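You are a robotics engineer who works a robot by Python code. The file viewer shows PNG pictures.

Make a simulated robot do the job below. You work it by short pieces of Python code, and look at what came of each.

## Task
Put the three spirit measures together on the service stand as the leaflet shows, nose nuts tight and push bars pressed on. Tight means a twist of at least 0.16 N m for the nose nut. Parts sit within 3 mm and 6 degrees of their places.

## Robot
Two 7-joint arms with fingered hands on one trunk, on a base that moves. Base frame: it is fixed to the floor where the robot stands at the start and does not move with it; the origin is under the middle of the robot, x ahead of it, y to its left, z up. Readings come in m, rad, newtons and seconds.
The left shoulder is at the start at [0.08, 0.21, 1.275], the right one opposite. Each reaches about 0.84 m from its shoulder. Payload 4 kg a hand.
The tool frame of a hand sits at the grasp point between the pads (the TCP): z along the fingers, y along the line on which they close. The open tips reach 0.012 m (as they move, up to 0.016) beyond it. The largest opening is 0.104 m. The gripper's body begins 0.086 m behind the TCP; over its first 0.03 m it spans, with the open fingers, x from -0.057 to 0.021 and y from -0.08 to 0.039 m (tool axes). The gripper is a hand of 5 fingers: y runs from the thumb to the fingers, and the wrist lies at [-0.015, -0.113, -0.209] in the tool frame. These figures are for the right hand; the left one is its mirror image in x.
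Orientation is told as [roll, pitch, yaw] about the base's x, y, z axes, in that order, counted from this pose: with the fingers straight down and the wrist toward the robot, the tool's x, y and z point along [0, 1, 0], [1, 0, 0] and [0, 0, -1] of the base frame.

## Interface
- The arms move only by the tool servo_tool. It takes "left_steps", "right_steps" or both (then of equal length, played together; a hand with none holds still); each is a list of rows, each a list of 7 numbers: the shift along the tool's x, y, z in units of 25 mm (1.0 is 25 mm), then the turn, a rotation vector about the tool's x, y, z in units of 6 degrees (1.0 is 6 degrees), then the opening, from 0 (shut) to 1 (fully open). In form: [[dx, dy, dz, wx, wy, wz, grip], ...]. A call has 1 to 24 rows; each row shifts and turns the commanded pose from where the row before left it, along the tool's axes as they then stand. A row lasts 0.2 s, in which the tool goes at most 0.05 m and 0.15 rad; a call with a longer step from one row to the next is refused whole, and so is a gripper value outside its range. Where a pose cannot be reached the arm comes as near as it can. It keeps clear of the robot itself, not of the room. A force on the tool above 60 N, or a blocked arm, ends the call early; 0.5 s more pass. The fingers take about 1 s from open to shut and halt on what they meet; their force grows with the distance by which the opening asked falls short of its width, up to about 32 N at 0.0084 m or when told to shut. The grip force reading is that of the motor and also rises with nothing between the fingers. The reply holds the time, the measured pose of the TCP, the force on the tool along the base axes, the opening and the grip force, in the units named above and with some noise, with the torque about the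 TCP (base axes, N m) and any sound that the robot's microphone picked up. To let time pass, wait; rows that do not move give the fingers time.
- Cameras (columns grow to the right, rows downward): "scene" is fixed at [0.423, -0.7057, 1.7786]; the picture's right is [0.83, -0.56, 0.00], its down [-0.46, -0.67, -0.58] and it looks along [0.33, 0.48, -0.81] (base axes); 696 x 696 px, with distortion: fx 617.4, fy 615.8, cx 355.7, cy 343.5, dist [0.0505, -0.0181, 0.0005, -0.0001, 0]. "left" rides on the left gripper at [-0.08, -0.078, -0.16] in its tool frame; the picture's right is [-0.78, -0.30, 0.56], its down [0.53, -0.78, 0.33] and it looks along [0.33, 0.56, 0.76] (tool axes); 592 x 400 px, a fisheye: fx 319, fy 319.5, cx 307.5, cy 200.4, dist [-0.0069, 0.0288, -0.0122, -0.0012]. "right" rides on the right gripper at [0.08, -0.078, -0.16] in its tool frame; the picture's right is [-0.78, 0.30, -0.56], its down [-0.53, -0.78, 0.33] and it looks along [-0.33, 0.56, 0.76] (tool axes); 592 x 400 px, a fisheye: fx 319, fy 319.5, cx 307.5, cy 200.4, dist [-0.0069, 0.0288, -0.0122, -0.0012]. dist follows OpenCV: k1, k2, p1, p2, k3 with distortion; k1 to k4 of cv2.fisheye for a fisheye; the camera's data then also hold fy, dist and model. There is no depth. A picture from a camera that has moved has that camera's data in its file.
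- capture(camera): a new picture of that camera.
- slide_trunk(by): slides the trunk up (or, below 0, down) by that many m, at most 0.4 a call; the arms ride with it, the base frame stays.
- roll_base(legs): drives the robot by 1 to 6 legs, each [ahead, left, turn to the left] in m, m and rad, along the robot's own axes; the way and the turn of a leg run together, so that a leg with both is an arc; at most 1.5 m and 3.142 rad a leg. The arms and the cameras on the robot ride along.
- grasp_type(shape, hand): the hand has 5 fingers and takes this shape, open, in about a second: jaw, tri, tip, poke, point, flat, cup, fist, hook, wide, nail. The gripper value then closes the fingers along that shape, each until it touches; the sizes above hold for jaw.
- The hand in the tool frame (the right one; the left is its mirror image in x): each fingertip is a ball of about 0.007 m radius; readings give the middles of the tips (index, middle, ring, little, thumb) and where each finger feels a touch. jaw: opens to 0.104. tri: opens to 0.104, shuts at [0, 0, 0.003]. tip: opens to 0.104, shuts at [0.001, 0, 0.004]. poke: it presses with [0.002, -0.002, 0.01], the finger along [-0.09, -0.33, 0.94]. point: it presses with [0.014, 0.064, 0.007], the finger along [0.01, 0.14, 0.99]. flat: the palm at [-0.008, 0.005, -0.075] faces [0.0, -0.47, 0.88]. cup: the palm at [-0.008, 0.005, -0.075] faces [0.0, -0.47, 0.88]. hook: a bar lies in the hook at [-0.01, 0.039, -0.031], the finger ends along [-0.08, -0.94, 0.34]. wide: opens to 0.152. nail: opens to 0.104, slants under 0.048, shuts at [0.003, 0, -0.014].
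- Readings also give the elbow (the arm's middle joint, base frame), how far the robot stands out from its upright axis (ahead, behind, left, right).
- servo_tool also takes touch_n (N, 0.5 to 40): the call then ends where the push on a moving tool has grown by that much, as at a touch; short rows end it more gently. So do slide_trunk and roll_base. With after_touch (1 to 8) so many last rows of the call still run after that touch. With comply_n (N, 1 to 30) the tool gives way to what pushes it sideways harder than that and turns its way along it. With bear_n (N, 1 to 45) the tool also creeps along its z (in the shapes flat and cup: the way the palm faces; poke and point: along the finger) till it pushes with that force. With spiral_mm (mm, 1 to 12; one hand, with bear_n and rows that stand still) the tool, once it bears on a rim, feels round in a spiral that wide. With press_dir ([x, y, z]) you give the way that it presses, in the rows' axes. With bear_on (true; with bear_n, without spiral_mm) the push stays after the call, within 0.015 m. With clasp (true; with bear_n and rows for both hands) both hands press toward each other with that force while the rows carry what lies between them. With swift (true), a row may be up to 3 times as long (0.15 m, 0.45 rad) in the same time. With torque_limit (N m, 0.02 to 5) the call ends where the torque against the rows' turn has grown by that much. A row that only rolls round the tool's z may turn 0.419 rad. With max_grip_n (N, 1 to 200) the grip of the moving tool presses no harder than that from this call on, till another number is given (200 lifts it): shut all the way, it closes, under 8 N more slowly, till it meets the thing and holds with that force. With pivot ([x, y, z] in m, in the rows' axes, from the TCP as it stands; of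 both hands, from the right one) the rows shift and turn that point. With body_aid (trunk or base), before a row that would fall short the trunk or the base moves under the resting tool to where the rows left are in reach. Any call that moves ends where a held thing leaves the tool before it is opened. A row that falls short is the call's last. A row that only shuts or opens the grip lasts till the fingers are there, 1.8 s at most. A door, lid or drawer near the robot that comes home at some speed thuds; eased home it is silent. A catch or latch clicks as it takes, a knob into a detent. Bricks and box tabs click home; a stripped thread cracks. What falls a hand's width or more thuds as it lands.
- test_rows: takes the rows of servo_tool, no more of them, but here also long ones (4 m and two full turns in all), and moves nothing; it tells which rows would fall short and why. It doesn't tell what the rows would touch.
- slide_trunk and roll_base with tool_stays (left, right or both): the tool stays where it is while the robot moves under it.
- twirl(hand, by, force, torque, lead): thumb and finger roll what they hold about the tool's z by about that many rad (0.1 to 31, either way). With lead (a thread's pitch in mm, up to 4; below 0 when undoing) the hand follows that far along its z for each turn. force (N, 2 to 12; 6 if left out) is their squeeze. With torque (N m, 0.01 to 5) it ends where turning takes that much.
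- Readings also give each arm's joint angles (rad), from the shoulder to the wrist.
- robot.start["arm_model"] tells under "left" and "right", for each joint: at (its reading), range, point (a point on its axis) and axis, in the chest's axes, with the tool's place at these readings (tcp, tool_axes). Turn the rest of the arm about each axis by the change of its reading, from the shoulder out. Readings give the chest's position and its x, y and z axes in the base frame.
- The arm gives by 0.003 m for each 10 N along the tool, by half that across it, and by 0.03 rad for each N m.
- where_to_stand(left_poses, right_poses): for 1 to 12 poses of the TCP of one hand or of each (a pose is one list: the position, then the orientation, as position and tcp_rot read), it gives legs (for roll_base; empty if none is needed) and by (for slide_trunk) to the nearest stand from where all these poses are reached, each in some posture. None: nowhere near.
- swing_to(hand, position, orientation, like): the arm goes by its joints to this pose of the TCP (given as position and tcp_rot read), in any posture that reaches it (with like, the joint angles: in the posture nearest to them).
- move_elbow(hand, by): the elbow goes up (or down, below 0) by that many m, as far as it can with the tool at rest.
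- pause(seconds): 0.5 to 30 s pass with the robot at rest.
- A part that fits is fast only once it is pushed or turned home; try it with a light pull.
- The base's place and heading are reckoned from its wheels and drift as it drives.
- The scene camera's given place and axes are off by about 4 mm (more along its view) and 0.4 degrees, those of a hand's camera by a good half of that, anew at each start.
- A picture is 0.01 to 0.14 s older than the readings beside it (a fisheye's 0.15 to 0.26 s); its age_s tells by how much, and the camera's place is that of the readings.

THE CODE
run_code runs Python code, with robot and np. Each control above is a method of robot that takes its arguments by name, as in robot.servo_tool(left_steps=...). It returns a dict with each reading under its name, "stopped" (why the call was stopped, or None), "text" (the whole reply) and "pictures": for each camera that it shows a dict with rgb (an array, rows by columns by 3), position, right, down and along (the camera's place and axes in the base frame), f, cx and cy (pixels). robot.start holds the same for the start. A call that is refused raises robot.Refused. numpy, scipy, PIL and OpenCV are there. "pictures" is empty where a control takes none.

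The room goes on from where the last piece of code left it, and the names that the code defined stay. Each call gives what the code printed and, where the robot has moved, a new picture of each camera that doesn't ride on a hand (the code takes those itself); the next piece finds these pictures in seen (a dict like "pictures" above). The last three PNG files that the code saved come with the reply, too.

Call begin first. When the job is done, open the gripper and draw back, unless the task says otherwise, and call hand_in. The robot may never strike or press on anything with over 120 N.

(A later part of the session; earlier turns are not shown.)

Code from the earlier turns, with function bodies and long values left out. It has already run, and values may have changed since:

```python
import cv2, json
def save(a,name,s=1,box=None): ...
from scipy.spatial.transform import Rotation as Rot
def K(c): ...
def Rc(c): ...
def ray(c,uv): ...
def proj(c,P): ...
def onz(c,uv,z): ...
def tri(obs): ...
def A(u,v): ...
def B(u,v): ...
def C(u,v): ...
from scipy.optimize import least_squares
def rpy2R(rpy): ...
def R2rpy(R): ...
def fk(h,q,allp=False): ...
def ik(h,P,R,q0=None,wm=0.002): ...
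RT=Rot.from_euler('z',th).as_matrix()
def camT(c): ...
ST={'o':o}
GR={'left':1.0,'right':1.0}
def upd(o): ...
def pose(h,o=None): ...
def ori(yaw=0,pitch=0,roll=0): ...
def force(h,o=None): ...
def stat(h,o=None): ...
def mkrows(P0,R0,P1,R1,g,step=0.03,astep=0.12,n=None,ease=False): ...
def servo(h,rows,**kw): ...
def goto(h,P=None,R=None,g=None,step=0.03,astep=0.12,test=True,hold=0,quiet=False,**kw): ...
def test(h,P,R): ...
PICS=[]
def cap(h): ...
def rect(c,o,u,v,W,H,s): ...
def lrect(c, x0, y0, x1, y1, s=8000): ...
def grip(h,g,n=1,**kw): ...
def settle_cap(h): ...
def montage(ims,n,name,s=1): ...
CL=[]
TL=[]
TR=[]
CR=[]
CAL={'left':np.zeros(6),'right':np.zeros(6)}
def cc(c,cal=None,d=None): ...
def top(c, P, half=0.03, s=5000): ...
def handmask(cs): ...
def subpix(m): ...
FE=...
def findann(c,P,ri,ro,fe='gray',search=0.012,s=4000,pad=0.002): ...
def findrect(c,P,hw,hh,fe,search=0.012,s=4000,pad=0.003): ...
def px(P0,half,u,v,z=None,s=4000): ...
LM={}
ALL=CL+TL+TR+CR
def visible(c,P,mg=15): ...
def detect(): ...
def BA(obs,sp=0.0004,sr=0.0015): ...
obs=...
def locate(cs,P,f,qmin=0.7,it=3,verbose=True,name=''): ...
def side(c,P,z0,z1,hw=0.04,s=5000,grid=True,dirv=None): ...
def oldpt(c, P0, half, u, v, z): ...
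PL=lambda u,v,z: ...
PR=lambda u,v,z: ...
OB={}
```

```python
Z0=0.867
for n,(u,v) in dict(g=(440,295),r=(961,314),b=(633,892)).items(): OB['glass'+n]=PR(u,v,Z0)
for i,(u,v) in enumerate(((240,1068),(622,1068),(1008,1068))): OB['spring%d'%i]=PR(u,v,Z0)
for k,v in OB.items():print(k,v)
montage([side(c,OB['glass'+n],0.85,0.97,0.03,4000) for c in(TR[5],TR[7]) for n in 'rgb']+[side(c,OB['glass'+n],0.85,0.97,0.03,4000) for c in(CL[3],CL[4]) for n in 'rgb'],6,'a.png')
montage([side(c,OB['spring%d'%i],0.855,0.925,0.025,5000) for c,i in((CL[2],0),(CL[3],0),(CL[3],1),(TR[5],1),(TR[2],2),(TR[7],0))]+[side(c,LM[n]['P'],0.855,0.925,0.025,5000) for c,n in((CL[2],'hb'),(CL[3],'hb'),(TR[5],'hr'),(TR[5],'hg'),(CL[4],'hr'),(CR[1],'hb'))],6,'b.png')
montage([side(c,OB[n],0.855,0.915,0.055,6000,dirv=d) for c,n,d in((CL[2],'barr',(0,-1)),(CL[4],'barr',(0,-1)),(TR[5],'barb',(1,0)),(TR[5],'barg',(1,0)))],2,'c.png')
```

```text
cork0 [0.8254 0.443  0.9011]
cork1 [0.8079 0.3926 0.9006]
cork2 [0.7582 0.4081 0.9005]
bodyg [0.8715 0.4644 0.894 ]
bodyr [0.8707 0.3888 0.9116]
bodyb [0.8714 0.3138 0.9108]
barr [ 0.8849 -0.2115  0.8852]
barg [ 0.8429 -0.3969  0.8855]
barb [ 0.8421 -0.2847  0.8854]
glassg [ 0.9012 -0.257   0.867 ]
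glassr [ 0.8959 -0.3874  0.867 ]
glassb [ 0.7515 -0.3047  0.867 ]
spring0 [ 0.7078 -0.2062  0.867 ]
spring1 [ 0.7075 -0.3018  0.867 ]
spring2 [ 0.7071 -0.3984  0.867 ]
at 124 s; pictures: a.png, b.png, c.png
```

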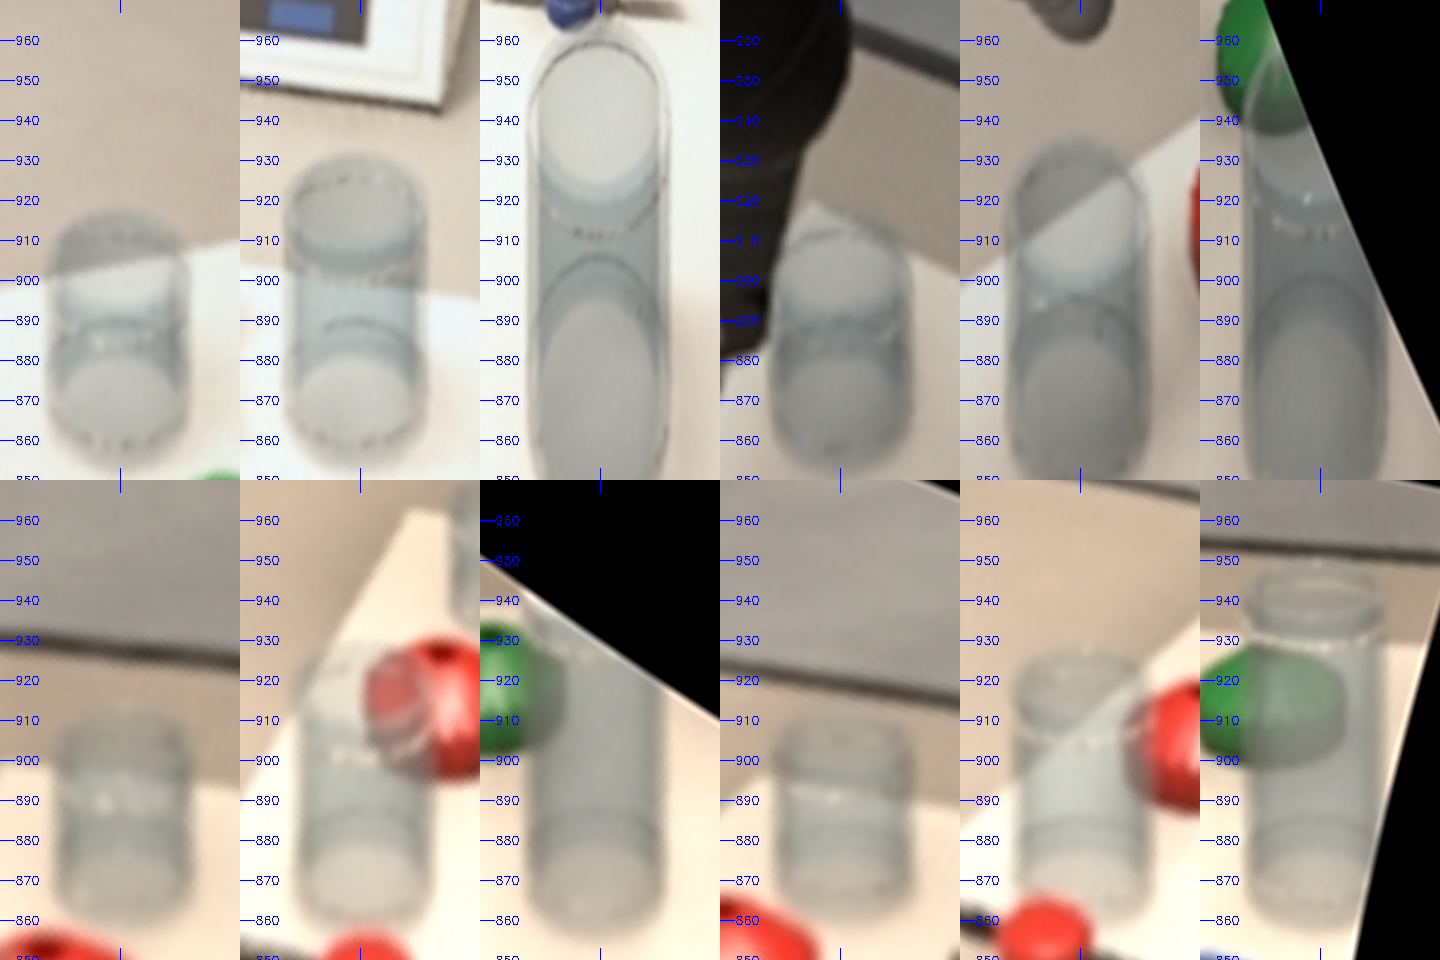

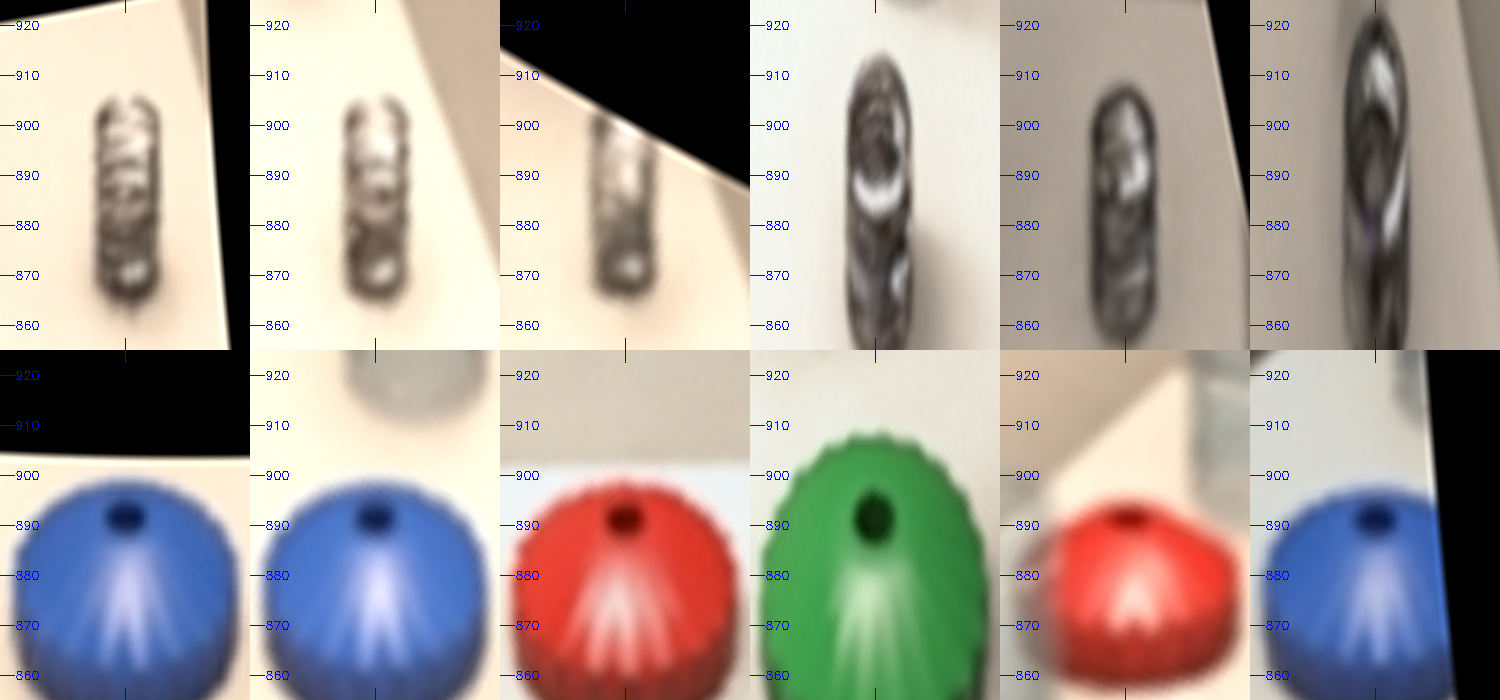

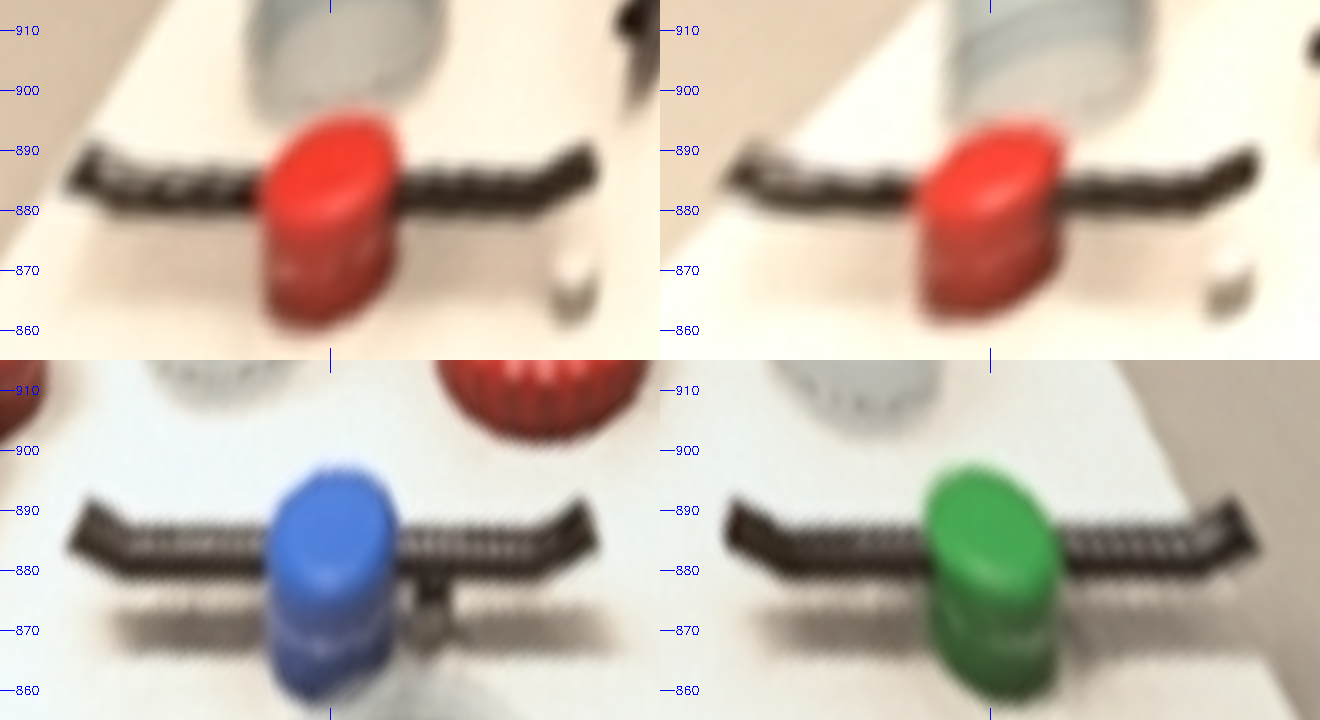

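```python
def chest():
    o=ST['o'];return RT.T@np.array(o['chest position']),RT.T@np.array(o['chest axes'])
print(chest(),RT.T@np.array(ST['o']['chest axes']).T)
def chest():
    o=ST['o'];return RT.T@np.array(o['chest position']),RT.T@np.array(o['chest axes']).T
def ikT(h,P,R,q0=None):
    cp,cR=chest();q0=np.array(ST['o'][h+'_joint angles']) if q0 is None else q0
    q,e,mg=ik(h,cR.T@(np.array(P)-cp),cR.T@R,q0);pts=[cp+cR@x for x in fk(h,q,True)[2]]
    return q,e,mg,pts
for h in('left','right'):
    cp,cR=chest();P,R=fk(h,ST['o'][h+'_joint angles']);print(cp+cR@P,pose(h)[0])
CT={}
for h,c in(('left',CL[0]),('right',CR[0])):
    P,R=c['pose'];CT[h]=(R.T@(c['position']-P),R.T@Rc(c))
print(CT)
def lookat(h,cp,tg,uv,roll):
    t,Rct=CT[h];c=dict(CL[0]);c['right'],c['down'],c['along']=np.eye(3)
    dc=ray(c,uv);dw=np.array(tg,float)-cp;dw/=np.linalg.norm(dw)
    def fr(d,dn):
        b=dn-d*(dn@d);b/=np.linalg.norm(b);return np.array([np.cross(b,d),b,d]).T
    Rw=Rot.from_rotvec(dw*np.radians(roll)).as_matrix()@fr(dw,np.array([0,0,-1.]))@fr(dc,np.array([0,1.,0])).T
    R=Rw@Rct.T;return np.array(cp)-R@t,R
for roll in(-60,-30,0,30,60):
    P,R=lookat('right',np.array([0.77,-0.15,1.12]),[0.78,0.15,1.08],(130,200),roll);q,e,mg,pts=ikT('right',P,R)
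    print(roll,P,np.degrees(R2rpy(R)).round(),round(e,4),round(mg,2),pts[3],pts[5])
```

```text
(array([0.3176, 0.0525, 1.367 ]), array([[ 0.8481, -0.5298, -0.0021],
       [ 0.5298,  0.8481, -0.0003],
       [ 0.002 , -0.0008,  1.    ]])) [[ 1.      0.0034  0.0021]
 [-0.0034  1.     -0.0002]
 [-0.0021  0.0003  1.    ]]
[0.7587 0.4603 1.0617] [0.7613 0.4601 1.0603]
[ 0.7382 -0.3303  1.1239] [ 0.7406 -0.3301  1.1232]
{'left': (array([-0.0799, -0.0776, -0.1608]), array([[-0.7762,  0.5359,  0.3324],
       [-0.297 , -0.7756,  0.5571],
       [ 0.5562,  0.3336,  0.7611]])), 'right': (array([ 0.0828, -0.0794, -0.1604]), array([[-0.7767, -0.5342, -0.3335],
       [ 0.2958, -0.777 ,  0.5556],
       [-0.5561,  0.3329,  0.7616]]))}
-60 [0.8576 0.0202 1.1672] [-53. -54. 131.] 0.0 0.43 [ 0.5562 -0.2191  1.1226] [ 0.8551 -0.218   1.1554]
-30 [0.8812 0.0128 1.1173] [  4. -63.  77.] 0.0 0.5 [ 0.5567 -0.2021  1.1192] [ 0.8564 -0.2243  1.1086]
0 [0.8765 0.0056 1.0624] [ 48. -47.  35.] 0.0 0.61 [ 0.5377 -0.196   1.1066] [ 0.834  -0.229   1.0673]
30 [0.8447 0.0006 1.017 ] [ 66. -21.  21.] 0.0 0.72 [ 0.498  -0.2039  1.0895] [ 0.7938 -0.231   1.0426]
60 [ 0.7943 -0.0008  0.9934] [77.  7. 16.] 0.0 0.79 [ 0.4484 -0.2214  1.079 ] [ 0.7466 -0.2296  1.0411]
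at 124 s; pictures: none, as the robot has not moved
```

```python
a=[];b=[]
for i in range(8):
    upd(robot.pause(seconds=0.5));c=cap('right');c_=cap('right');a.append(np.r_[pose('right')[0],R2rpy(pose('right')[1]),c['position'],c_['position']])
a=np.array(a);print(a*1000);print(a.std(0)*1000)
for h,cs in(('left',CL+TL),('right',CR+TR)):
    t=np.array([c['pose'][1].T@(c['position']-c['pose'][0]) for c in cs]);print(h,t.mean(0),t.std(0))
```

```text
[[ 740.6893 -329.799  1123.3      -3.        2.        1.5074  663.1184 -247.2937 1282.3     663.1184 -247.2937 1282.3   ]
 [ 740.6893 -329.799  1123.3      -3.        2.        1.5074  663.1184 -247.2937 1282.3     663.1184 -247.2937 1282.3   ]
 [ 740.7167 -329.8952 1123.3      -3.        2.        1.5074  663.1184 -247.2937 1282.3     663.1184 -247.2937 1282.3   ]
 [ 740.7167 -329.8952 1123.3      -3.        2.        1.5074  663.1184 -247.2937 1282.3     663.1184 -247.2937 1282.3   ]
 [ 740.7167 -329.8952 1123.3      -3.        2.        1.5074  663.1184 -247.2937 1282.3     663.1184 -247.2937 1282.3   ]
 [ 740.7167 -329.8952 1123.3      -3.        2.        1.5074  663.1184 -247.2937 1282.3     663.1184 -247.2937 1282.3   ]
 [ 740.7167 -329.8952 1123.3      -3.        2.        1.5074  663.1184 -247.2937 1282.3     663.1184 -247.2937 1282.3   ]
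 [ 740.7167 -329.8952 1123.3      -3.        2.        1.5074  663.1184 -247.2937 1282.3     663.1184 -247.2937 1282.3   ]]
[0.0119 0.0416 0.     0.     0.     0.     0.     0.     0.     0.     0.     0.    ]
left [-0.0795 -0.0778 -0.1601] [0.0008 0.001  0.0008]
right [ 0.081  -0.0785 -0.1597] [0.001  0.0009 0.0007]
at 128 s; pictures: scene
```

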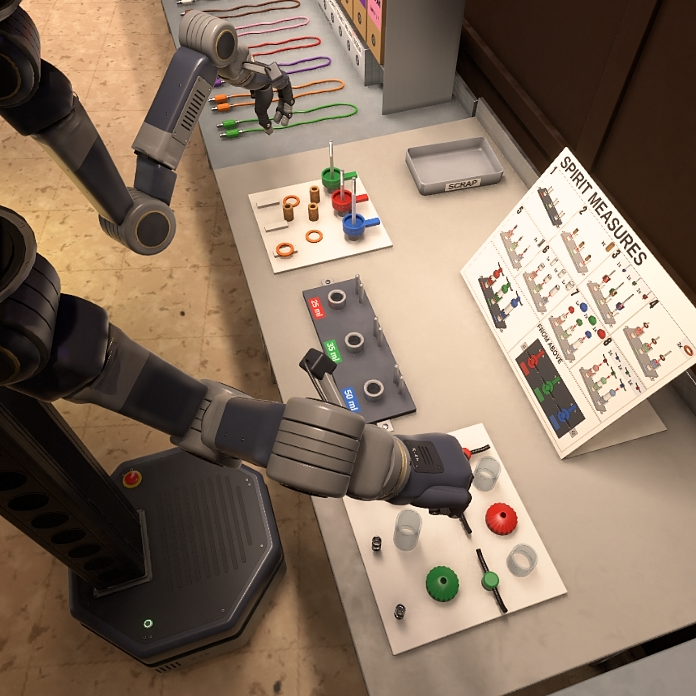

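```python
NOM={'left':np.array([-0.08,-0.078,-0.16]),'right':np.array([0.08,-0.078,-0.16])}
for h,cs in(('left',CL+TL),('right',CR+TR)):
    Rm=Rot.from_matrix([c['pose'][1].T@Rc(c) for c in cs]).mean().as_matrix()
    E=[];D=[]
    for c in cs:
        P,R=c['pose'];e=P+R@NOM[h]-c['position'];er=Rot.from_matrix(R@Rm@Rc(c).T).as_rotvec()
        d=cc(c)['position']-cc(c,CAL[h])['position']
        # tcp implied by the camera
        Rt=Rc(c)@Rm.T;Pt=c['position']-Rt@NOM[h]
        print(h,(e*1000).round(1),(er*1000).round(1),'| tcp-camtcp',((P-Pt)*1000).round(1),'| d',(d*1000).round(1),(c['d'][3:]*1000).round(1))
        E.append(np.r_[e,er]);D.append(np.r_[d,c['d'][3:]])
    E=np.array(E);D=np.array(D);print([round(np.corrcoef(E[:,i],D[:,i])[0,1],2) for i in range(6)])
```

```text
left [-0.4 -0.1 -0.8] [0.2 0.9 1.9] | tcp-camtcp [-0.8  0.1 -0.8] | d [-0.4  0.3 -0.3] [0.7 0.7 1.2]
left [ 0.8  0.2 -0.2] [-2.5  0.8  0.2] | tcp-camtcp [ 0.7 -0.1 -0.4] | d [-0.1  0.4  0.1] [0.9 0.3 0.1]
left [-0.8 -0.8 -1.1] [-1.2  0.6  2. ] | tcp-camtcp [-0.9 -0.8 -1.2] | d [-0.8 -0.3 -0.3] [-0.2  0.5 -0.1]
left [-0.8 -2.2 -0.3] [ 1.9 -2.   0.3] | tcp-camtcp [-0.5 -1.9 -0.3] | d [-0.3 -0.1 -0.4] [ 0.5 -0.1  0.3]
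left [ 0.4 -0.3 -0.2] [-1.2 -1.3 -0.1] | tcp-camtcp [ 0.5 -0.5  0.1] | d [ 0.7 -0.1  0.2] [-0.7 -0.8  1.6]
left [-1.3 -0.4 -0.3] [-0.6  1.9 -1.5] | tcp-camtcp [-1.6 -0.6 -0.4] | d [-0.7 -0.3  0.3] [-1.2  1.1 -0.8]
left [-0.7 -0.2  0.4] [-0.2 -0.8 -2.6] | tcp-camtcp [-0.3 -0.3  0.4] | d [ 0.  -0.1 -0. ] [-0.1 -0.1 -0.4]
left [ 0.9 -1.1  0.7] [-0.7  1.2  1.3] | tcp-camtcp [ 0.6 -1.2  0.6] | d [ 0.3  0.1 -0. ] [ 0.7 -1.2  0.3]
left [ 0.8 -2.  -1.7] [ 1.1 -2.3 -0.1] | tcp-camtcp [ 1.1 -1.8 -1.4] | d [ 1.1 -0.3 -0.5] [-0.9 -2.5 -0.1]
left [-0.8 -1.1 -0.5] [1.9 0.7 1.2] | tcp-camtcp [-1.  -0.7 -0.4] | d [-0.3 -0.1  0.1] [-0.4  1.3 -0. ]
left [ 0.  -0.6 -0.3] [-1.3  2.2 -1. ] | tcp-camtcp [-0.3 -0.9 -0.6] | d [-0.3  0.1  0.1] [ 0.   1.2 -0.7]
left [-0.9 -1.7  0.9] [-2.2 -2.3  2. ] | tcp-camtcp [-0.5 -1.8  1.2] | d [-0.2 -0.1 -0. ] [-0.5  0.4 -0.6]
left [-2.2 -0.6  0.2] [ 0.1 -0.5 -0.7] | tcp-camtcp [-2.1 -0.6  0.3] | d [0.1 0.  0.1] [-0.1 -0.3  0.1]
left [-1.   0.9  1.3] [-2.9 -0.7 -1.7] | tcp-camtcp [-0.8  0.3  1.2] | d [0.4 0.2 1. ] [-1.3 -1.2 -0.5]
left [-1.2 -0.4 -0.1] [1.6 0.  2. ] | tcp-camtcp [-1.4  0.   0.1] | d [-0.1  0.5 -0. ] [0.9 0.4 0.4]
left [-1.2  0.  -0.7] [ 1.8  0.7 -2.5] | tcp-camtcp [-1.1  0.3 -0.5] | d [-0.2  0.3 -0.1] [ 1.2  0.4 -0.6]
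[np.float64(0.46), np.float64(0.55), np.float64(0.69), np.float64(0.38), np.float64(0.58), np.float64(0.45)]
right [ 1.4 -2.8 -0.4] [-1.  -0.3  0.8] | tcp-camtcp [ 1.6 -2.9 -0.3] | d [ 0.1 -0.7 -0.4] [-1.2 -0.6  0. ]
right [ 0.8 -1.8  1. ] [ 1.9 -1.6  2.5] | tcp-camtcp [ 1.3 -1.3  1. ] | d [ 0.3 -0.1  0.6] [-0.5 -0.3 -0.4]
right [ 1.5 -0.9  1. ] [ 0.6  0.  -0.2] | tcp-camtcp [ 1.4 -0.8  1. ] | d [ 0.3 -0.4  0.1] [-0.3 -0.   0.2]
right [ 0.9 -1.6  1.3] [ 1.4 -0.5  1.7] | tcp-camtcp [ 0.8 -1.3  1.4] | d [ 0.  -0.1 -0.1] [-0.9 -0.1  0.5]
right [ 0.8 -1.2 -0.6] [-1.5  0.3  1.5] | tcp-camtcp [ 0.7 -1.1 -0.6] | d [ 0.2  0.1 -0.3] [-1.7 -1.   0.7]
right [ 0.5 -1.3  0.7] [0.4 0.5 2.1] | tcp-camtcp [ 0.4 -1.1  0.6] | d [-0.2  0.5 -0.1] [0.8 0.3 0.9]
right [-0.2 -2.1 -0.6] [ 1.8  1.4 -1. ] | tcp-camtcp [-0.5 -1.8 -0.8] | d [ 0.   0.3 -0.2] [ 0.6  0.3 -1.5]
right [ 1.  -0.4  0.7] [ 0.6 -1.5 -1.4] | tcp-camtcp [ 1.1 -0.3  0.6] | d [0.7 0.5 0.7] [ 2.  -1.8 -1.7]
right [ 0.5 -0.8 -0.3] [ 1.4  0.4 -1.6] | tcp-camtcp [ 0.3 -0.7 -0.5] | d [-0.   0.3 -0.5] [ 0.1 -0.1 -0.2]
right [ 1.8  1.1 -0.3] [-0.9 -1.6  0.4] | tcp-camtcp [ 2.1  1.  -0.1] | d [1.3 0.5 0.4] [ 1.9 -2.  -0.4]
right [ 1.2 -1.1  1.2] [-1.1  2.5 -0.9] | tcp-camtcp [ 0.7 -1.3  1. ] | d [ 0.  -0.5  0.3] [-0.2 -0.4 -1.8]
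right [ 1.6 -1.   0.4] [-1.9 -1.9 -0.6] | tcp-camtcp [ 1.9 -1.3  0.7] | d [ 1.1 -0.4  0.1] [-1.  -1.6 -0.7]
right [ 0.1 -1.2  0.2] [-2.2 -0.5 -0.3] | tcp-camtcp [ 0.2 -1.6  0.2] | d [-0.8 -0.  -0.6] [-1.9  0.3  0.6]
right [1.4 0.9 0.1] [ 0.2  1.6 -2.7] | tcp-camtcp [ 1.   0.5 -0.2] | d [-0.1 -0.   0.3] [ 0.5  1.6 -0.4]
right [-0.8 -1.3 -0.4] [-0.5 -0.5 -0.2] | tcp-camtcp [-0.7 -1.4 -0.3] | d [-0.2 -0.1  0.2] [-0.2  0.   1.2]
right [-0.2 -1.9  0.5] [ 2.8 -0.6 -0.1] | tcp-camtcp [-0.1 -1.5  0.3] | d [-0.6 -0.  -0.3] [-0.4  0.6  1. ]
[np.float64(0.69), np.float64(0.43), np.float64(0.4), np.float64(0.32), np.float64(0.59), np.float64(0.47)]
at 128 s; pictures: none, as the robot has not moved
```

```python
RM={h:Rot.from_matrix([c['pose'][1].T@Rc(c) for c in cs]).mean().as_matrix() for h,cs in(('left',CL+TL),('right',CR+TR))}
Rn=Rot.from_matrix([RM['left'],np.diag([-1,1,1])@RM['right']@np.diag([-1,1,1])]).mean().as_matrix()
RM={'left':Rn,'right':np.diag([-1,1,1])@Rn@np.diag([-1,1,1])}
WO={'left':np.zeros(3),'right':np.zeros(3)}
def fuse(c):
    h=c['hand'];P,R=c['pose'];c['raw']=(P,R,c['position'],Rc(c))
    Rt=Rc(c)@RM[h].T;Pt=c['position']-Rt@NOM[h]
    R=Rot.from_matrix([R,Rt]).mean().as_matrix();P=(P+Pt)/2+WO[h]
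    c['pose']=(P,R);c['position']=P+R@NOM[h];c['right'],c['down'],c['along']=(R@RM[h]).T;c.pop('d',None)
for c in ALL: fuse(c)
def cap(h):
    o=robot.capture(camera=h);c=camT(o['pictures'][h])
    if h!='scene': c['pose']=pose(h);c['hand']=h;fuse(c);c['tips']=np.array(ST['o'][h+'_fingertips'])
    c['id']=len(PICS);PICS.append(c);return c
BA(obs,0.0005,0.0009)
for h,cs in(('left',CL+TL),('right',CR+TR)):
    D=np.array([c['d'] for c in cs]);print(h,D.mean(0)*1000,D.std(0)*1000)
```

```text
hb [ 0.7662 -0.2309  0.8911] 10 [0.0003 0.0003 0.0006]
hg [ 0.7783 -0.38    0.8915] 5 [0.0004 0.0004 0.0008]
hr [ 0.898  -0.321   0.8905] 8 [0.0004 0.0003 0.0007]
l0 [0.7463 0.1525 0.8728] 12 [0.0002 0.0003 0.0007]
l1 [0.7466 0.0477 0.8728] 16 [0.0002 0.0002 0.0006]
l2 [ 0.747  -0.0573  0.8723] 11 [0.0002 0.0003 0.0006]
ring0 [0.7755 0.4549 0.8706] 6 [0.0004 0.0004 0.0007]
ring1 [0.7933 0.3388 0.8701] 11 [0.0003 0.0003 0.0006]
ring2 [0.7259 0.3129 0.878 ] 8 [0.0003 0.0003 0.0006]
s0 [0.7863 0.1528 0.8916] 15 [0.0002 0.0002 0.0005]
s1 [0.7867 0.0478 0.8919] 16 [0.0002 0.0002 0.0006]
s2 [ 0.787  -0.0571  0.8917] 12 [0.0002 0.0003 0.0006]
rms px 0.09776972879054822 max 0.41272566069122263 D sd [0.0005 0.0004 0.0004 0.0002 0.0002 0.0004]
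{'left': array([-0.002 , -0.0011,  0.0061,  0.    ,  0.0012, -0.0032]), 'right': array([ 0.0034,  0.0029,  0.0015, -0.0042,  0.0008,  0.0005])} [0.0005 0.0005 0.0005 0.0015 0.0014 0.001  0.0005 0.0005 0.0005 0.0013 0.0014 0.001 ]
left [ 0.017   0.0498  0.0333 -0.0027 -0.0101 -0.0003] [0.4907 0.3424 0.269  0.2307 0.2129 0.3147]
right [ 0.0233 -0.0607 -0.0414 -0.0634 -0.0548 -0.0265] [0.4572 0.3663 0.4347 0.1864 0.2172 0.441 ]
at 128 s; pictures: none, as the robot has not moved
```

```python
goto('left',[0.78,0.17,1.08],ori(),g=0.33,quiet=True)
P,R=lookat('right',np.array([0.76,-0.15,1.13]),[0.76,0.17,1.14],(150,200),0)
goto('right',P,R)
def outline(c,h,plane,s=3000):
    P,R=pose(h)
    u=R[:,1] if plane=='y' else R[:,0];im=rect(cc(c),P-u*0.12+R[:,2]*0.03,u,-R[:,2],0.22,0.24,s).copy()
    for a in np.arange(-0.12,0.101,0.02):
        x=int((a+0.12)*s);cv2.line(im,(x,0),(x,im.shape[0]),(0,255,255) if abs(a)>1e-6 else (255,0,0),1);cv2.putText(im,'%d'%round(a*1000),(x,12),0,0.4,(255,255,0),1)
    for a in np.arange(0.02,-0.21,-0.02):
        y=int((0.21+a)*s);cv2.line(im,(0,y),(im.shape[1],y),(0,255,255) if abs(a)>1e-6 else (255,0,0),1);cv2.putText(im,'%d'%round(a*1000),(0,y),0,0.4,(255,255,0),1)
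    return im
ims=[outline(settle_cap('right'),'left','y')]
upd(robot.grasp_type(shape='nail',hand='left'));grip('left',0.42,2);ims.append(outline(settle_cap('right'),'left','y'))
goto('left',None,ori(-90),quiet=True);ims.append(outline(settle_cap('right'),'left','x'))
upd(robot.grasp_type(shape='tri',hand='left'));grip('left',0.33,2);ims.append(outline(settle_cap('right'),'left','x'))
montage(ims,2,'a.png')
```

```text
right t 133.6 P [0.8528 0.0228 1.0991] rpy [ 60.4 -52.   31.8] F [-0.1  0.4 -0.3] T [ 0.02 -0.03  0.02] w 0.0199 gf 0.0 stopped: None
    right joints allow a turn about the tool's z of: [2.443, -0.524]
at 145 s; pictures: scene, a.png
```

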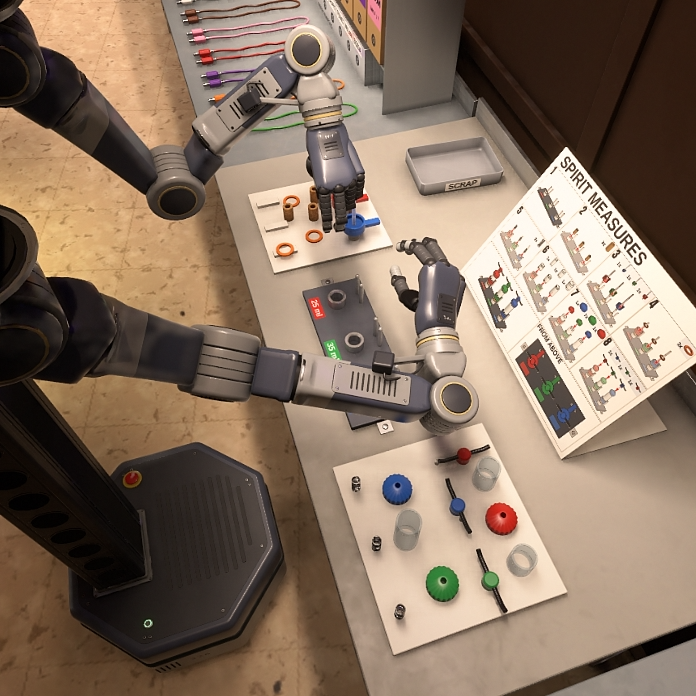

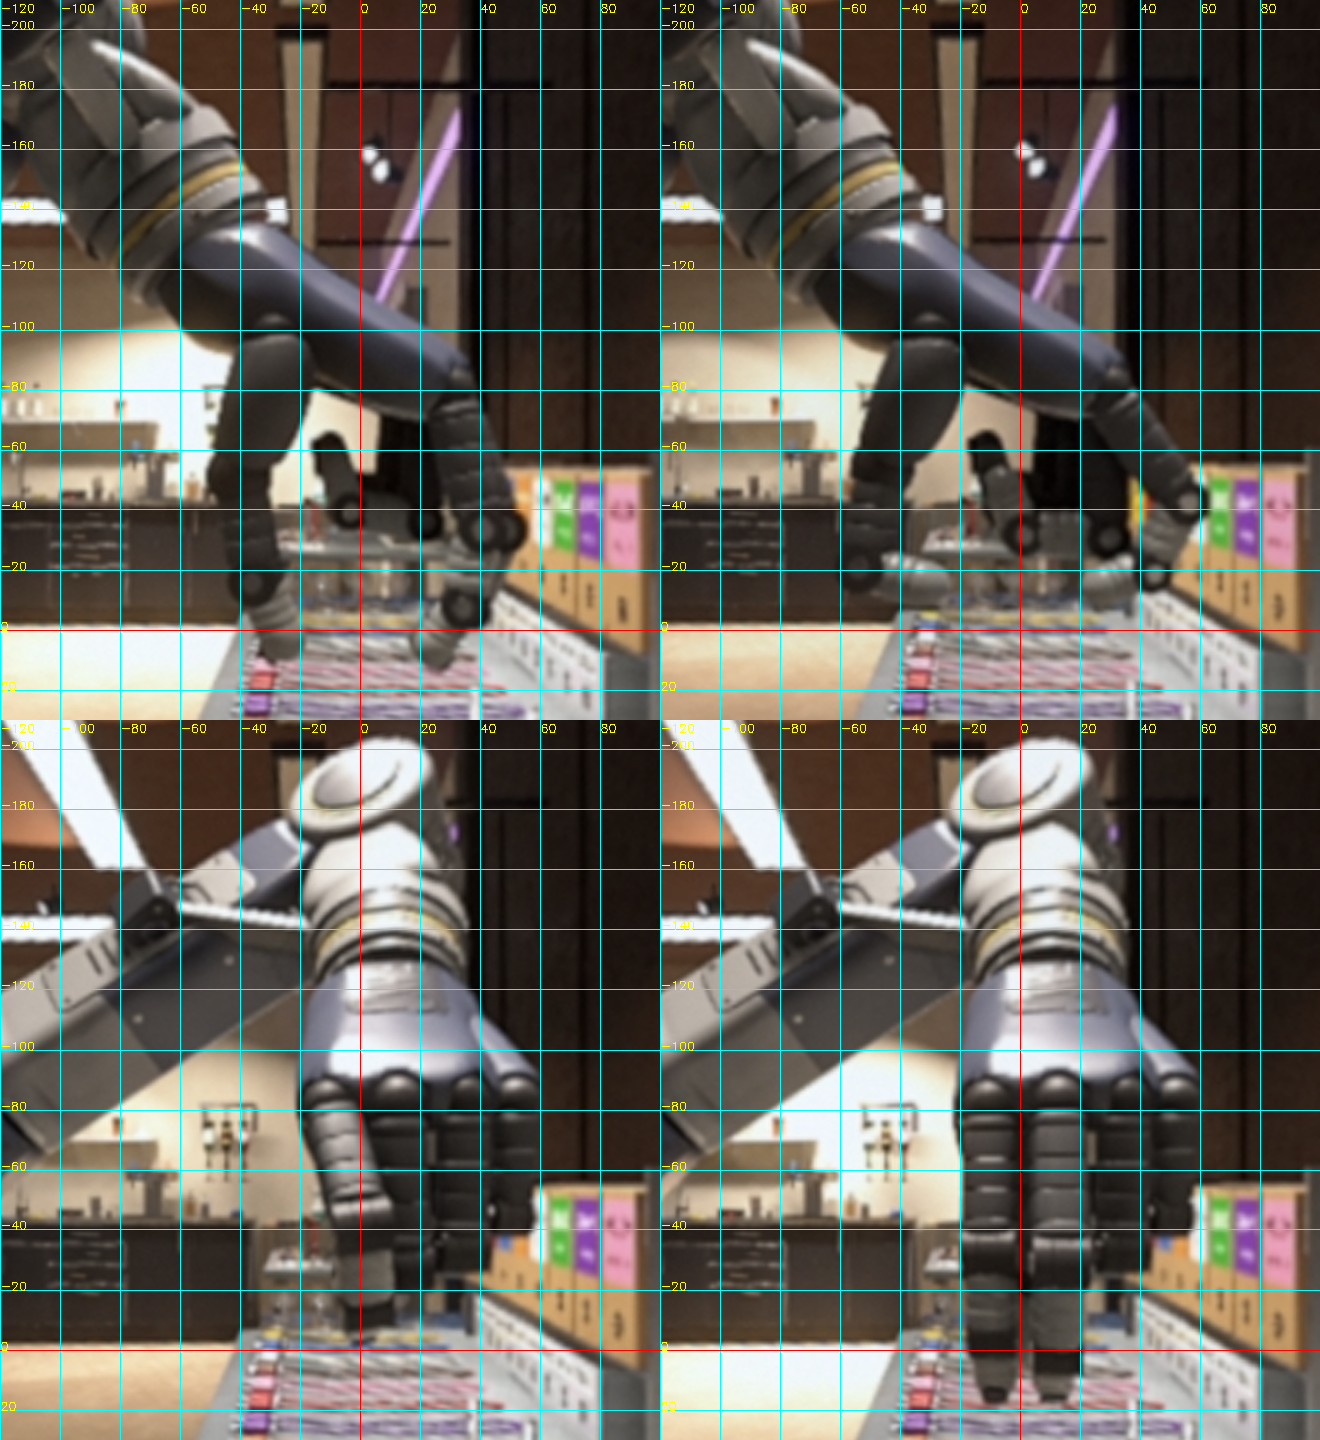

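```python
goto('right',[0.76,-0.25,1.12],ori(),quiet=True)
goto('left',[0.76,0.30,1.10],ori(),quiet=True)
def handpts(h,shape,w):
    yf=w/2+0.007;C=[]
    def chain(*a):
        for p_,q_ in zip(a[:-1],a[1:]):
            p_=np.array(p_);q_=np.array(q_);n=max(2,int(np.linalg.norm(p_[:3]-q_[:3])/0.005))
            C.extend(np.linspace(p_,q_,n))
    k=np.clip((0.058-yf)/0.034,0,1.2)
    if shape=='nail':
        chain((0,yf,-.014,.007),(0,yf+.016,-.019,.008),(-.003,yf+.025,-.043,.009),(-.01,.028,-.083,.011))
        chain((0,-yf,-.014,.007),(0,-yf-.023,-.019,.009),(0,-yf-.018,-.052,.011),(-.002,-.033,-.088,.016))
    else:
        xs=(-.009,.009) if shape=='tri' else ((0,) if shape=='tip' else (-.006,.011,.028))
        for x in xs: chain((x,yf,.004,.007),(x,yf+.010*k,-.009,.008),(x,yf+.021*k,-.034,.009),(x if shape!='tip' else -.01,.028,-.083,.011))
        chain((0,-yf,.003,.007),(0,-yf-.011*k,-.015,.009),(0,-.039-(yf-.024)*.5,-.05,.011),(-.002,-.032,-.088,.016))
    if shape in('tip','nail'): chain((.011,.028,-.083,.011),(.01,.027,-.03,.009),(.009,0,-.03,.008),(.008,-.004,-.047,.007))
    if shape!='jaw':
        chain((.03,.028,-.083,.011),(.028,.021,-.036,.009),(.026,-.003,-.038,.008),(.025,-.007,-.056,.007))
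        chain((.047,.025,-.083,.011),(.043,.018,-.047,.009),(.038,-.002,-.048,.008),(.036,-.009,-.062,.007))
    else: chain((.047,.025,-.083,.011),(.045,yf+.015,-.045,.009),(.043,yf,-.015,.007))
    for x in(-.008,.01,.028,.044): chain((x,.022,-.085,.013),(.015+(x-.018)*.5,-.045,-.118,.02))
    chain((.015,-.06,-.14,.036),(.015,-.113,-.209,.045))
    chain((-.085,-.087,-.172,.022),(-.084,-.086,-.171,.022));chain((-.08,-.087,-.172,.008),(-.01,-.08,-.165,.008))
    C=np.array(C)
    if h=='right':C[:,0]*=-1
    return C
ENV={}
def cyl(P,z0,z1,r):return('c',P[0],P[1],z0,z1,r)
def box(c_,hs):return('b',np.array(c_),np.array(hs))
def body_prims(P,zb,rod): return [cyl(P,zb-0.02,zb,0.012),cyl(P,zb,zb+0.022,0.023),cyl(P,zb,zb+rod,0.0035),box([P[0]+0.036,P[1],zb+0.012],[0.014,0.007,0.006])]
ROD=dict(r=0.093,g=0.108,b=0.131)
OB['bodyg']=np.array([0.871,0.4638,0.911]);
for k in list(OB):
    if k[:4] in('cork','body'): OB[k]=OB[k]+[-0.0003,-0.0005,-0.0002]
SK=dict(r=LM['s0']['P'].copy(),g=LM['s1']['P'].copy(),b=LM['s2']['P'].copy())
ENV['table']=[box([1.0,0,0.8],[0.36,0.65,0.067])]
ENV['stand']=[box([0.787,0.048,0.868],[0.057,0.155,0.005])]+[cyl(P,0.873,0.892,0.017) for P in SK.values()]+[cyl(P+[0.04,s*0.0115,0],0.873,0.925,0.003) for P in SK.values() for s in(-1,1)]
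for i in range(3):
    ENV['cork%d'%i]=[cyl(OB['cork%d'%i],Z0,0.901,0.0103)];P=LM['ring%d'%i]['P'];ENV['ring%d'%i]=[cyl(P,Z0,P[2]+0.001,0.018)]
    ENV['spring%d'%i]=[cyl(OB['spring%d'%i],Z0,0.901,0.0067)]
ENV['ridges']=[box([0.726,l_,0.87],[0.024,0.008,0.005]) for l_ in(0.313,0.388,0.463)]
GH=dict(r=0.036,g=0.051,b=0.074)
for n in 'rgb':
    ENV['body'+n]=body_prims(OB['body'+n],0.889,ROD[n]);ENV['glass'+n]=[cyl(OB['glass'+n],Z0,Z0+GH[n],0.0177)]
    ENV['nut'+n]=[cyl(LM['h'+n]['P'],Z0,0.881,0.023),cyl(LM['h'+n]['P'],Z0,0.891,0.010)]
    P=OB['bar'+n];ENV['bar'+n]=[cyl(P,Z0,0.888,0.0105),box([P[0],P[1],0.885],[0.043,0.003,0.005] if n=='r' else [0.003,0.043,0.005])]
def clear(h,shape,w,P,R,skip=()):
    C=handpts(h,shape,w);Q=C[:,:3]@R.T+P;best=(9,'',None)
    for n,pr in ENV.items():
        if n in skip:continue
        for p_ in pr:
            if p_[0]=='c':
                a=np.hypot(Q[:,0]-p_[1],Q[:,1]-p_[2])-p_[5];b=np.maximum(p_[3]-Q[:,2],Q[:,2]-p_[4]);q=np.c_[a,b]
            else:q=abs(Q-p_[1])-p_[2]
            d=np.linalg.norm(np.maximum(q,0),axis=1)+np.minimum(q.max(1),0)-C[:,3];i=d.argmin()
            if d[i]<best[0]:best=(round(d[i],4),n,C[i,:3].round(3))
    return best
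for i in range(3):
    P=OB['cork%d'%i]*[1,1,0]+[0,0,0.8995]
    for yaw in(-90,-60,-30,0,30,45,60,75,90):
        q,e,mg,_=ikT('left',P,ori(yaw));print(i,yaw,clear('left','tri',0.032,P,ori(yaw),['cork%d'%i]),round(e,3),round(mg,2))
for n in 'rb':
    P=SK[n]*[1,1,0]+[0,0,0.9055]
    for yaw in(-90,-60,-30,0,30,45,60,75,90):
        q,e,mg,_=ikT('left',P,ori(yaw));ENV['pins']=ENV['stand'][4:];print(n,yaw,clear('left','tri',0.032,P,ori(yaw),['stand']),round(e,3),round(mg,2))
```

```text
0 -90 (np.float64(-0.0067), 'bodyg', array([ 0.035, -0.016, -0.104])) 0.0 0.2
0 -60 (np.float64(-0.0083), 'bodyg', array([ 0.041,  0.008, -0.092])) 0.0 0.71
0 -30 (np.float64(-0.0087), 'bodyg', array([ 0.044,  0.022, -0.085])) 0.0 0.79
0 0 (np.float64(-0.0105), 'bodyg', array([ 0.009,  0.033, -0.009])) 0.0 0.94
0 30 (np.float64(-0.0105), 'bodyg', array([-0.009,  0.033, -0.009])) 0.0 1.04
0 45 (np.float64(-0.0105), 'bodyg', array([-0.009,  0.033, -0.009])) 0.0 1.03
0 60 (np.float64(-0.0095), 'bodyg', array([-0.009,  0.033, -0.009])) 0.0 1.0
0 75 (np.float64(-0.0013), 'bodyg', array([-0.009,  0.033, -0.009])) 0.0 0.95
0 90 (np.float64(0.0067), 'bodyg', array([-0.009,  0.023,  0.004])) 0.0 0.87
1 -90 (np.float64(0.0066), 'bodyr', array([ 0.042,  0.012, -0.09 ])) 0.0 0.56
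1 -60 (np.float64(-0.0033), 'bodyr', array([ 0.047,  0.025, -0.083])) 0.0 0.74
1 -30 (np.float64(-0.0022), 'bodyr', array([ 0.009,  0.036, -0.015])) 0.0 0.76
1 0 (np.float64(-0.0026), 'bodyr', array([-0.009,  0.036, -0.015])) 0.0 0.95
1 30 (np.float64(0.0001), 'bodyr', array([-0.009,  0.036, -0.015])) 0.0 1.01
1 45 (np.float64(0.0047), 'cork0', array([ 0.009,  0.033, -0.009])) 0.0 0.95
1 60 (np.float64(0.0036), 'cork0', array([ 0.009,  0.033, -0.009])) 0.0 0.91
1 75 (np.float64(0.0047), 'cork0', array([-0.009,  0.033, -0.009])) 0.0 0.88
1 90 (np.float64(0.0036), 'cork0', array([-0.009,  0.033, -0.009])) 0.0 0.82
2 -90 (np.float64(0.0135), 'ridges', array([-0.009,  0.023,  0.004])) 0.0 0.56
2 -60 (np.float64(0.0101), 'cork1', array([ 0.009,  0.033, -0.009])) 0.0 0.59
2 -30 (np.float64(0.0025), 'cork1', array([ 0.009,  0.033, -0.009])) 0.0 0.64
2 0 (np.float64(0.0025), 'cork1', array([-0.009,  0.033, -0.009])) 0.0 0.9
2 30 (np.float64(0.0124), 'cork1', array([-0.009,  0.028, -0.002])) 0.0 0.92
2 45 (np.float64(0.0145), 'ridges', array([ 0.   , -0.023,  0.003])) 0.0 0.92
2 60 (np.float64(0.0145), 'ridges', array([ 0.   , -0.023,  0.003])) 0.0 0.8
2 75 (np.float64(0.0146), 'ridges', array([ 0.   , -0.023,  0.003])) 0.0 0.78
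2 90 (np.float64(0.0159), 'ridges', array([ 0.   , -0.023,  0.003])) 0.0 0.81
r -90 (np.float64(0.0111), 'pins', array([ 0.027,  0.013, -0.037])) 0.0 0.81
r -60 (np.float64(0.0086), 'pins', array([ 0.028,  0.021, -0.036])) 0.0 0.87
r -30 (np.float64(-0.0069), 'pins', array([ 0.009,  0.036, -0.015])) 0.0 0.95
r 0 (np.float64(-0.0066), 'pins', array([ 0.009,  0.036, -0.015])) 0.0 0.95
r 30 (np.float64(-0.0069), 'pins', array([-0.009,  0.036, -0.015])) 0.0 0.7
r 45 (np.float64(-0.0001), 'pins', array([-0.009,  0.036, -0.015])) 0.0 0.59
r 60 (np.float64(0.0092), 'pins', array([-0.009,  0.033, -0.009])) 0.0 0.58
r 75 (np.float64(0.0167), 'pins', array([-0.009,  0.023,  0.004])) 0.0 0.63
r 90 (np.float64(0.0231), 'pins', array([-0.009,  0.023,  0.004])) 0.0 0.6
b -90 (np.float64(0.0111), 'pins', array([ 0.027,  0.013, -0.037])) 0.0 0.87
b -60 (np.float64(0.0086), 'pins', array([ 0.028,  0.021, -0.036])) 0.0 1.1
b -30 (np.float64(-0.0069), 'pins', array([ 0.009,  0.036, -0.015])) 0.0 1.02
b 0 (np.float64(-0.0066), 'pins', array([ 0.009,  0.036, -0.015])) 0.0 0.83
b 30 (np.float64(-0.0069), 'pins', array([-0.009,  0.036, -0.015])) 0.0 0.66
b 45 (np.float64(-0.0001), 'pins', array([-0.009,  0.036, -0.015])) 0.0 0.62
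b 60 (np.float64(0.0092), 'pins', array([-0.009,  0.033, -0.009])) 0.0 0.35
b 75 (np.float64(0.0167), 'pins', array([-0.009,  0.023,  0.004])) 0.006 0.0
b 90 (np.float64(0.0231), 'pins', array([-0.009,  0.023,  0.004])) 0.023 0.0
at 151 s; pictures: scene
```

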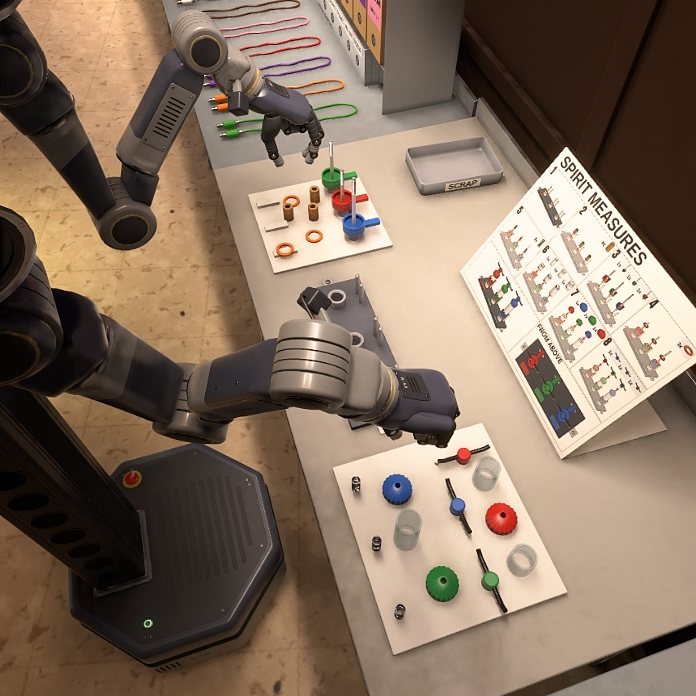

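```python
del ENV['pins']
EST={h:pose(h) for h in('left','right')}
def mv(h,P=None,R=None,g=None,step=0.03,astep=0.12,hold=0,quiet=True,d=None,**kw):
    P0,R0=EST[h];P=P0 if P is None else np.array(P,float);R=R0 if R is None else R;g=GR[h] if g is None else g
    if d is not None:P=P+np.array(d,float)
    rows=mkrows(P0,R0,P,R,g,step,astep)+[[0,0,0,0,0,0,g]]*hold
    for i in range(0,len(rows),24):
        o=servo(h,rows[i:i+24],**kw)
        if o['stopped']:break
    Pm,Rm=pose(h);err=np.linalg.norm(Pm-P);ea=np.linalg.norm(Rot.from_matrix(Rm@R.T).as_rotvec())
    bad=o['stopped'] or err>0.004 or ea>0.02
    EST[h]=(Pm,Rm) if bad else (P,R)
    if bad or not quiet: stat(h);print('    meas-cmd',((Pm-P)*1000).round(1),round(np.degrees(ea),2))
    return o
USE=['s0','s1','s2','l0','l1','l2','ring0','ring1','ring2','hr','hg','hb']
def refine(c,verbose=True):
    ob=[]
    for n in USE:
        m=LM[n]
        if not visible(c,m['P']) or np.linalg.norm(m['P']-c['position'])>0.42: continue
        Q,q=m['f'](c,m['P'])
        if q>m['q'] and np.linalg.norm(Q-m['P'])<0.004: ob.append((n,m['P'],proj(cc(c),Q)))
    if not ob:
        if verbose:print('no landmarks')
        return
    Ps=np.array([o_[1] for o_ in ob]);U=np.array([o_[2] for o_ in ob])
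    f=lambda d:np.r_[(proj(cc(c,CAL[c['hand']],d),Ps)-U).ravel()/0.2,d/np.r_[[0.0005]*3,[0.0008]*3]]
    s=least_squares(f,np.zeros(6),x_scale=1e-3,loss='soft_l1',f_scale=2);c['d']=s.x
    if verbose:print('lm',[o_[0] for o_ in ob],'d',(s.x*1000).round(1),'res',round(abs(f(s.x)[:-6]).max()*0.2,2))
def tp(c):
    P,R=c['pose'];d=c.get('d',np.zeros(6));return P+d[:3],Rot.from_rotvec(d[3:]).as_matrix()@R
def look(h,wait=True,sync=True,verbose=True):
    if wait:upd(robot.pause(seconds=0.5))
    c=cap(h);refine(c,verbose);P,R=tp(c)
    if verbose:print('seen pose',P,np.degrees(R2rpy(R)).round(2),'seen-cmd',((P-EST[h][0])*1000).round(1))
    if sync:EST[h]=(P,R)
    return c
def draw(c,circles=(),pts=(),s=3,box=None,center=None,half=110):
    c_=cc(c);im=cv2.resize(c['rgb'],None,fx=s,fy=s,interpolation=cv2.INTER_CUBIC);t=np.linspace(0,2*np.pi,40)
    for ci in circles:
        P,r=ci[:2];col=ci[2] if len(ci)>2 else (0,255,255);Rr=ci[3] if len(ci)>3 else np.eye(3)
        uv=(proj(c_,np.array(P)+r*np.c_[np.cos(t),np.sin(t),0*t]@Rr.T)+.5)*s-.5
        for u in uv: cv2.circle(im,(int(round(u[0])),int(round(u[1]))),1,col,-1)
    for P in pts:
        u=(proj(c_,P)+.5)*s-.5;cv2.drawMarker(im,(int(round(u[0])),int(round(u[1]))),(255,0,255),cv2.MARKER_CROSS,9,1)
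    if center is not None:
        u,v=proj(c_,center);u=int(np.clip(u,half,im.shape[1]//s-half));v=int(np.clip(v,half,im.shape[0]//s-half));box=(u-half,v-half,u+half,v+half)
    if box: im=im[box[1]*s:box[3]*s,box[0]*s:box[2]*s]
    return im
def tips(c):
    P,R=tp(c);return c['tips']@R.T+P
Z=np.array([0,0,1.])
P=OB['cork2'].copy();R=ori(60);Pg=P-R[:,1]*0.001;Pg[2]=0.8995
mv('left',[P[0],P[1],1.06],R,g=0.33);mv('left',Pg+Z*0.03)
c=look('left');print(findann(c,P,0.005,0.0102,'orange',0.005,pad=0.001),P)
save(draw(c,[(P,0.0103),(P-Z*0.034,0.0103)],tips(c),s=2),'a.png')
```

```text
lm ['ring1'] d [ 0.6  0.2  0.   0.  -0.1  0.1] res 0.06
seen pose [0.7603 0.4082 0.9298] [-0.11  0.1  60.03] seen-cmd [2.9 1.5 0.3]
(array([0.7589, 0.409 , 0.9003]), 0.3655227720737457) [0.7579 0.4076 0.9003]
at 156 s; pictures: scene, a.png
```

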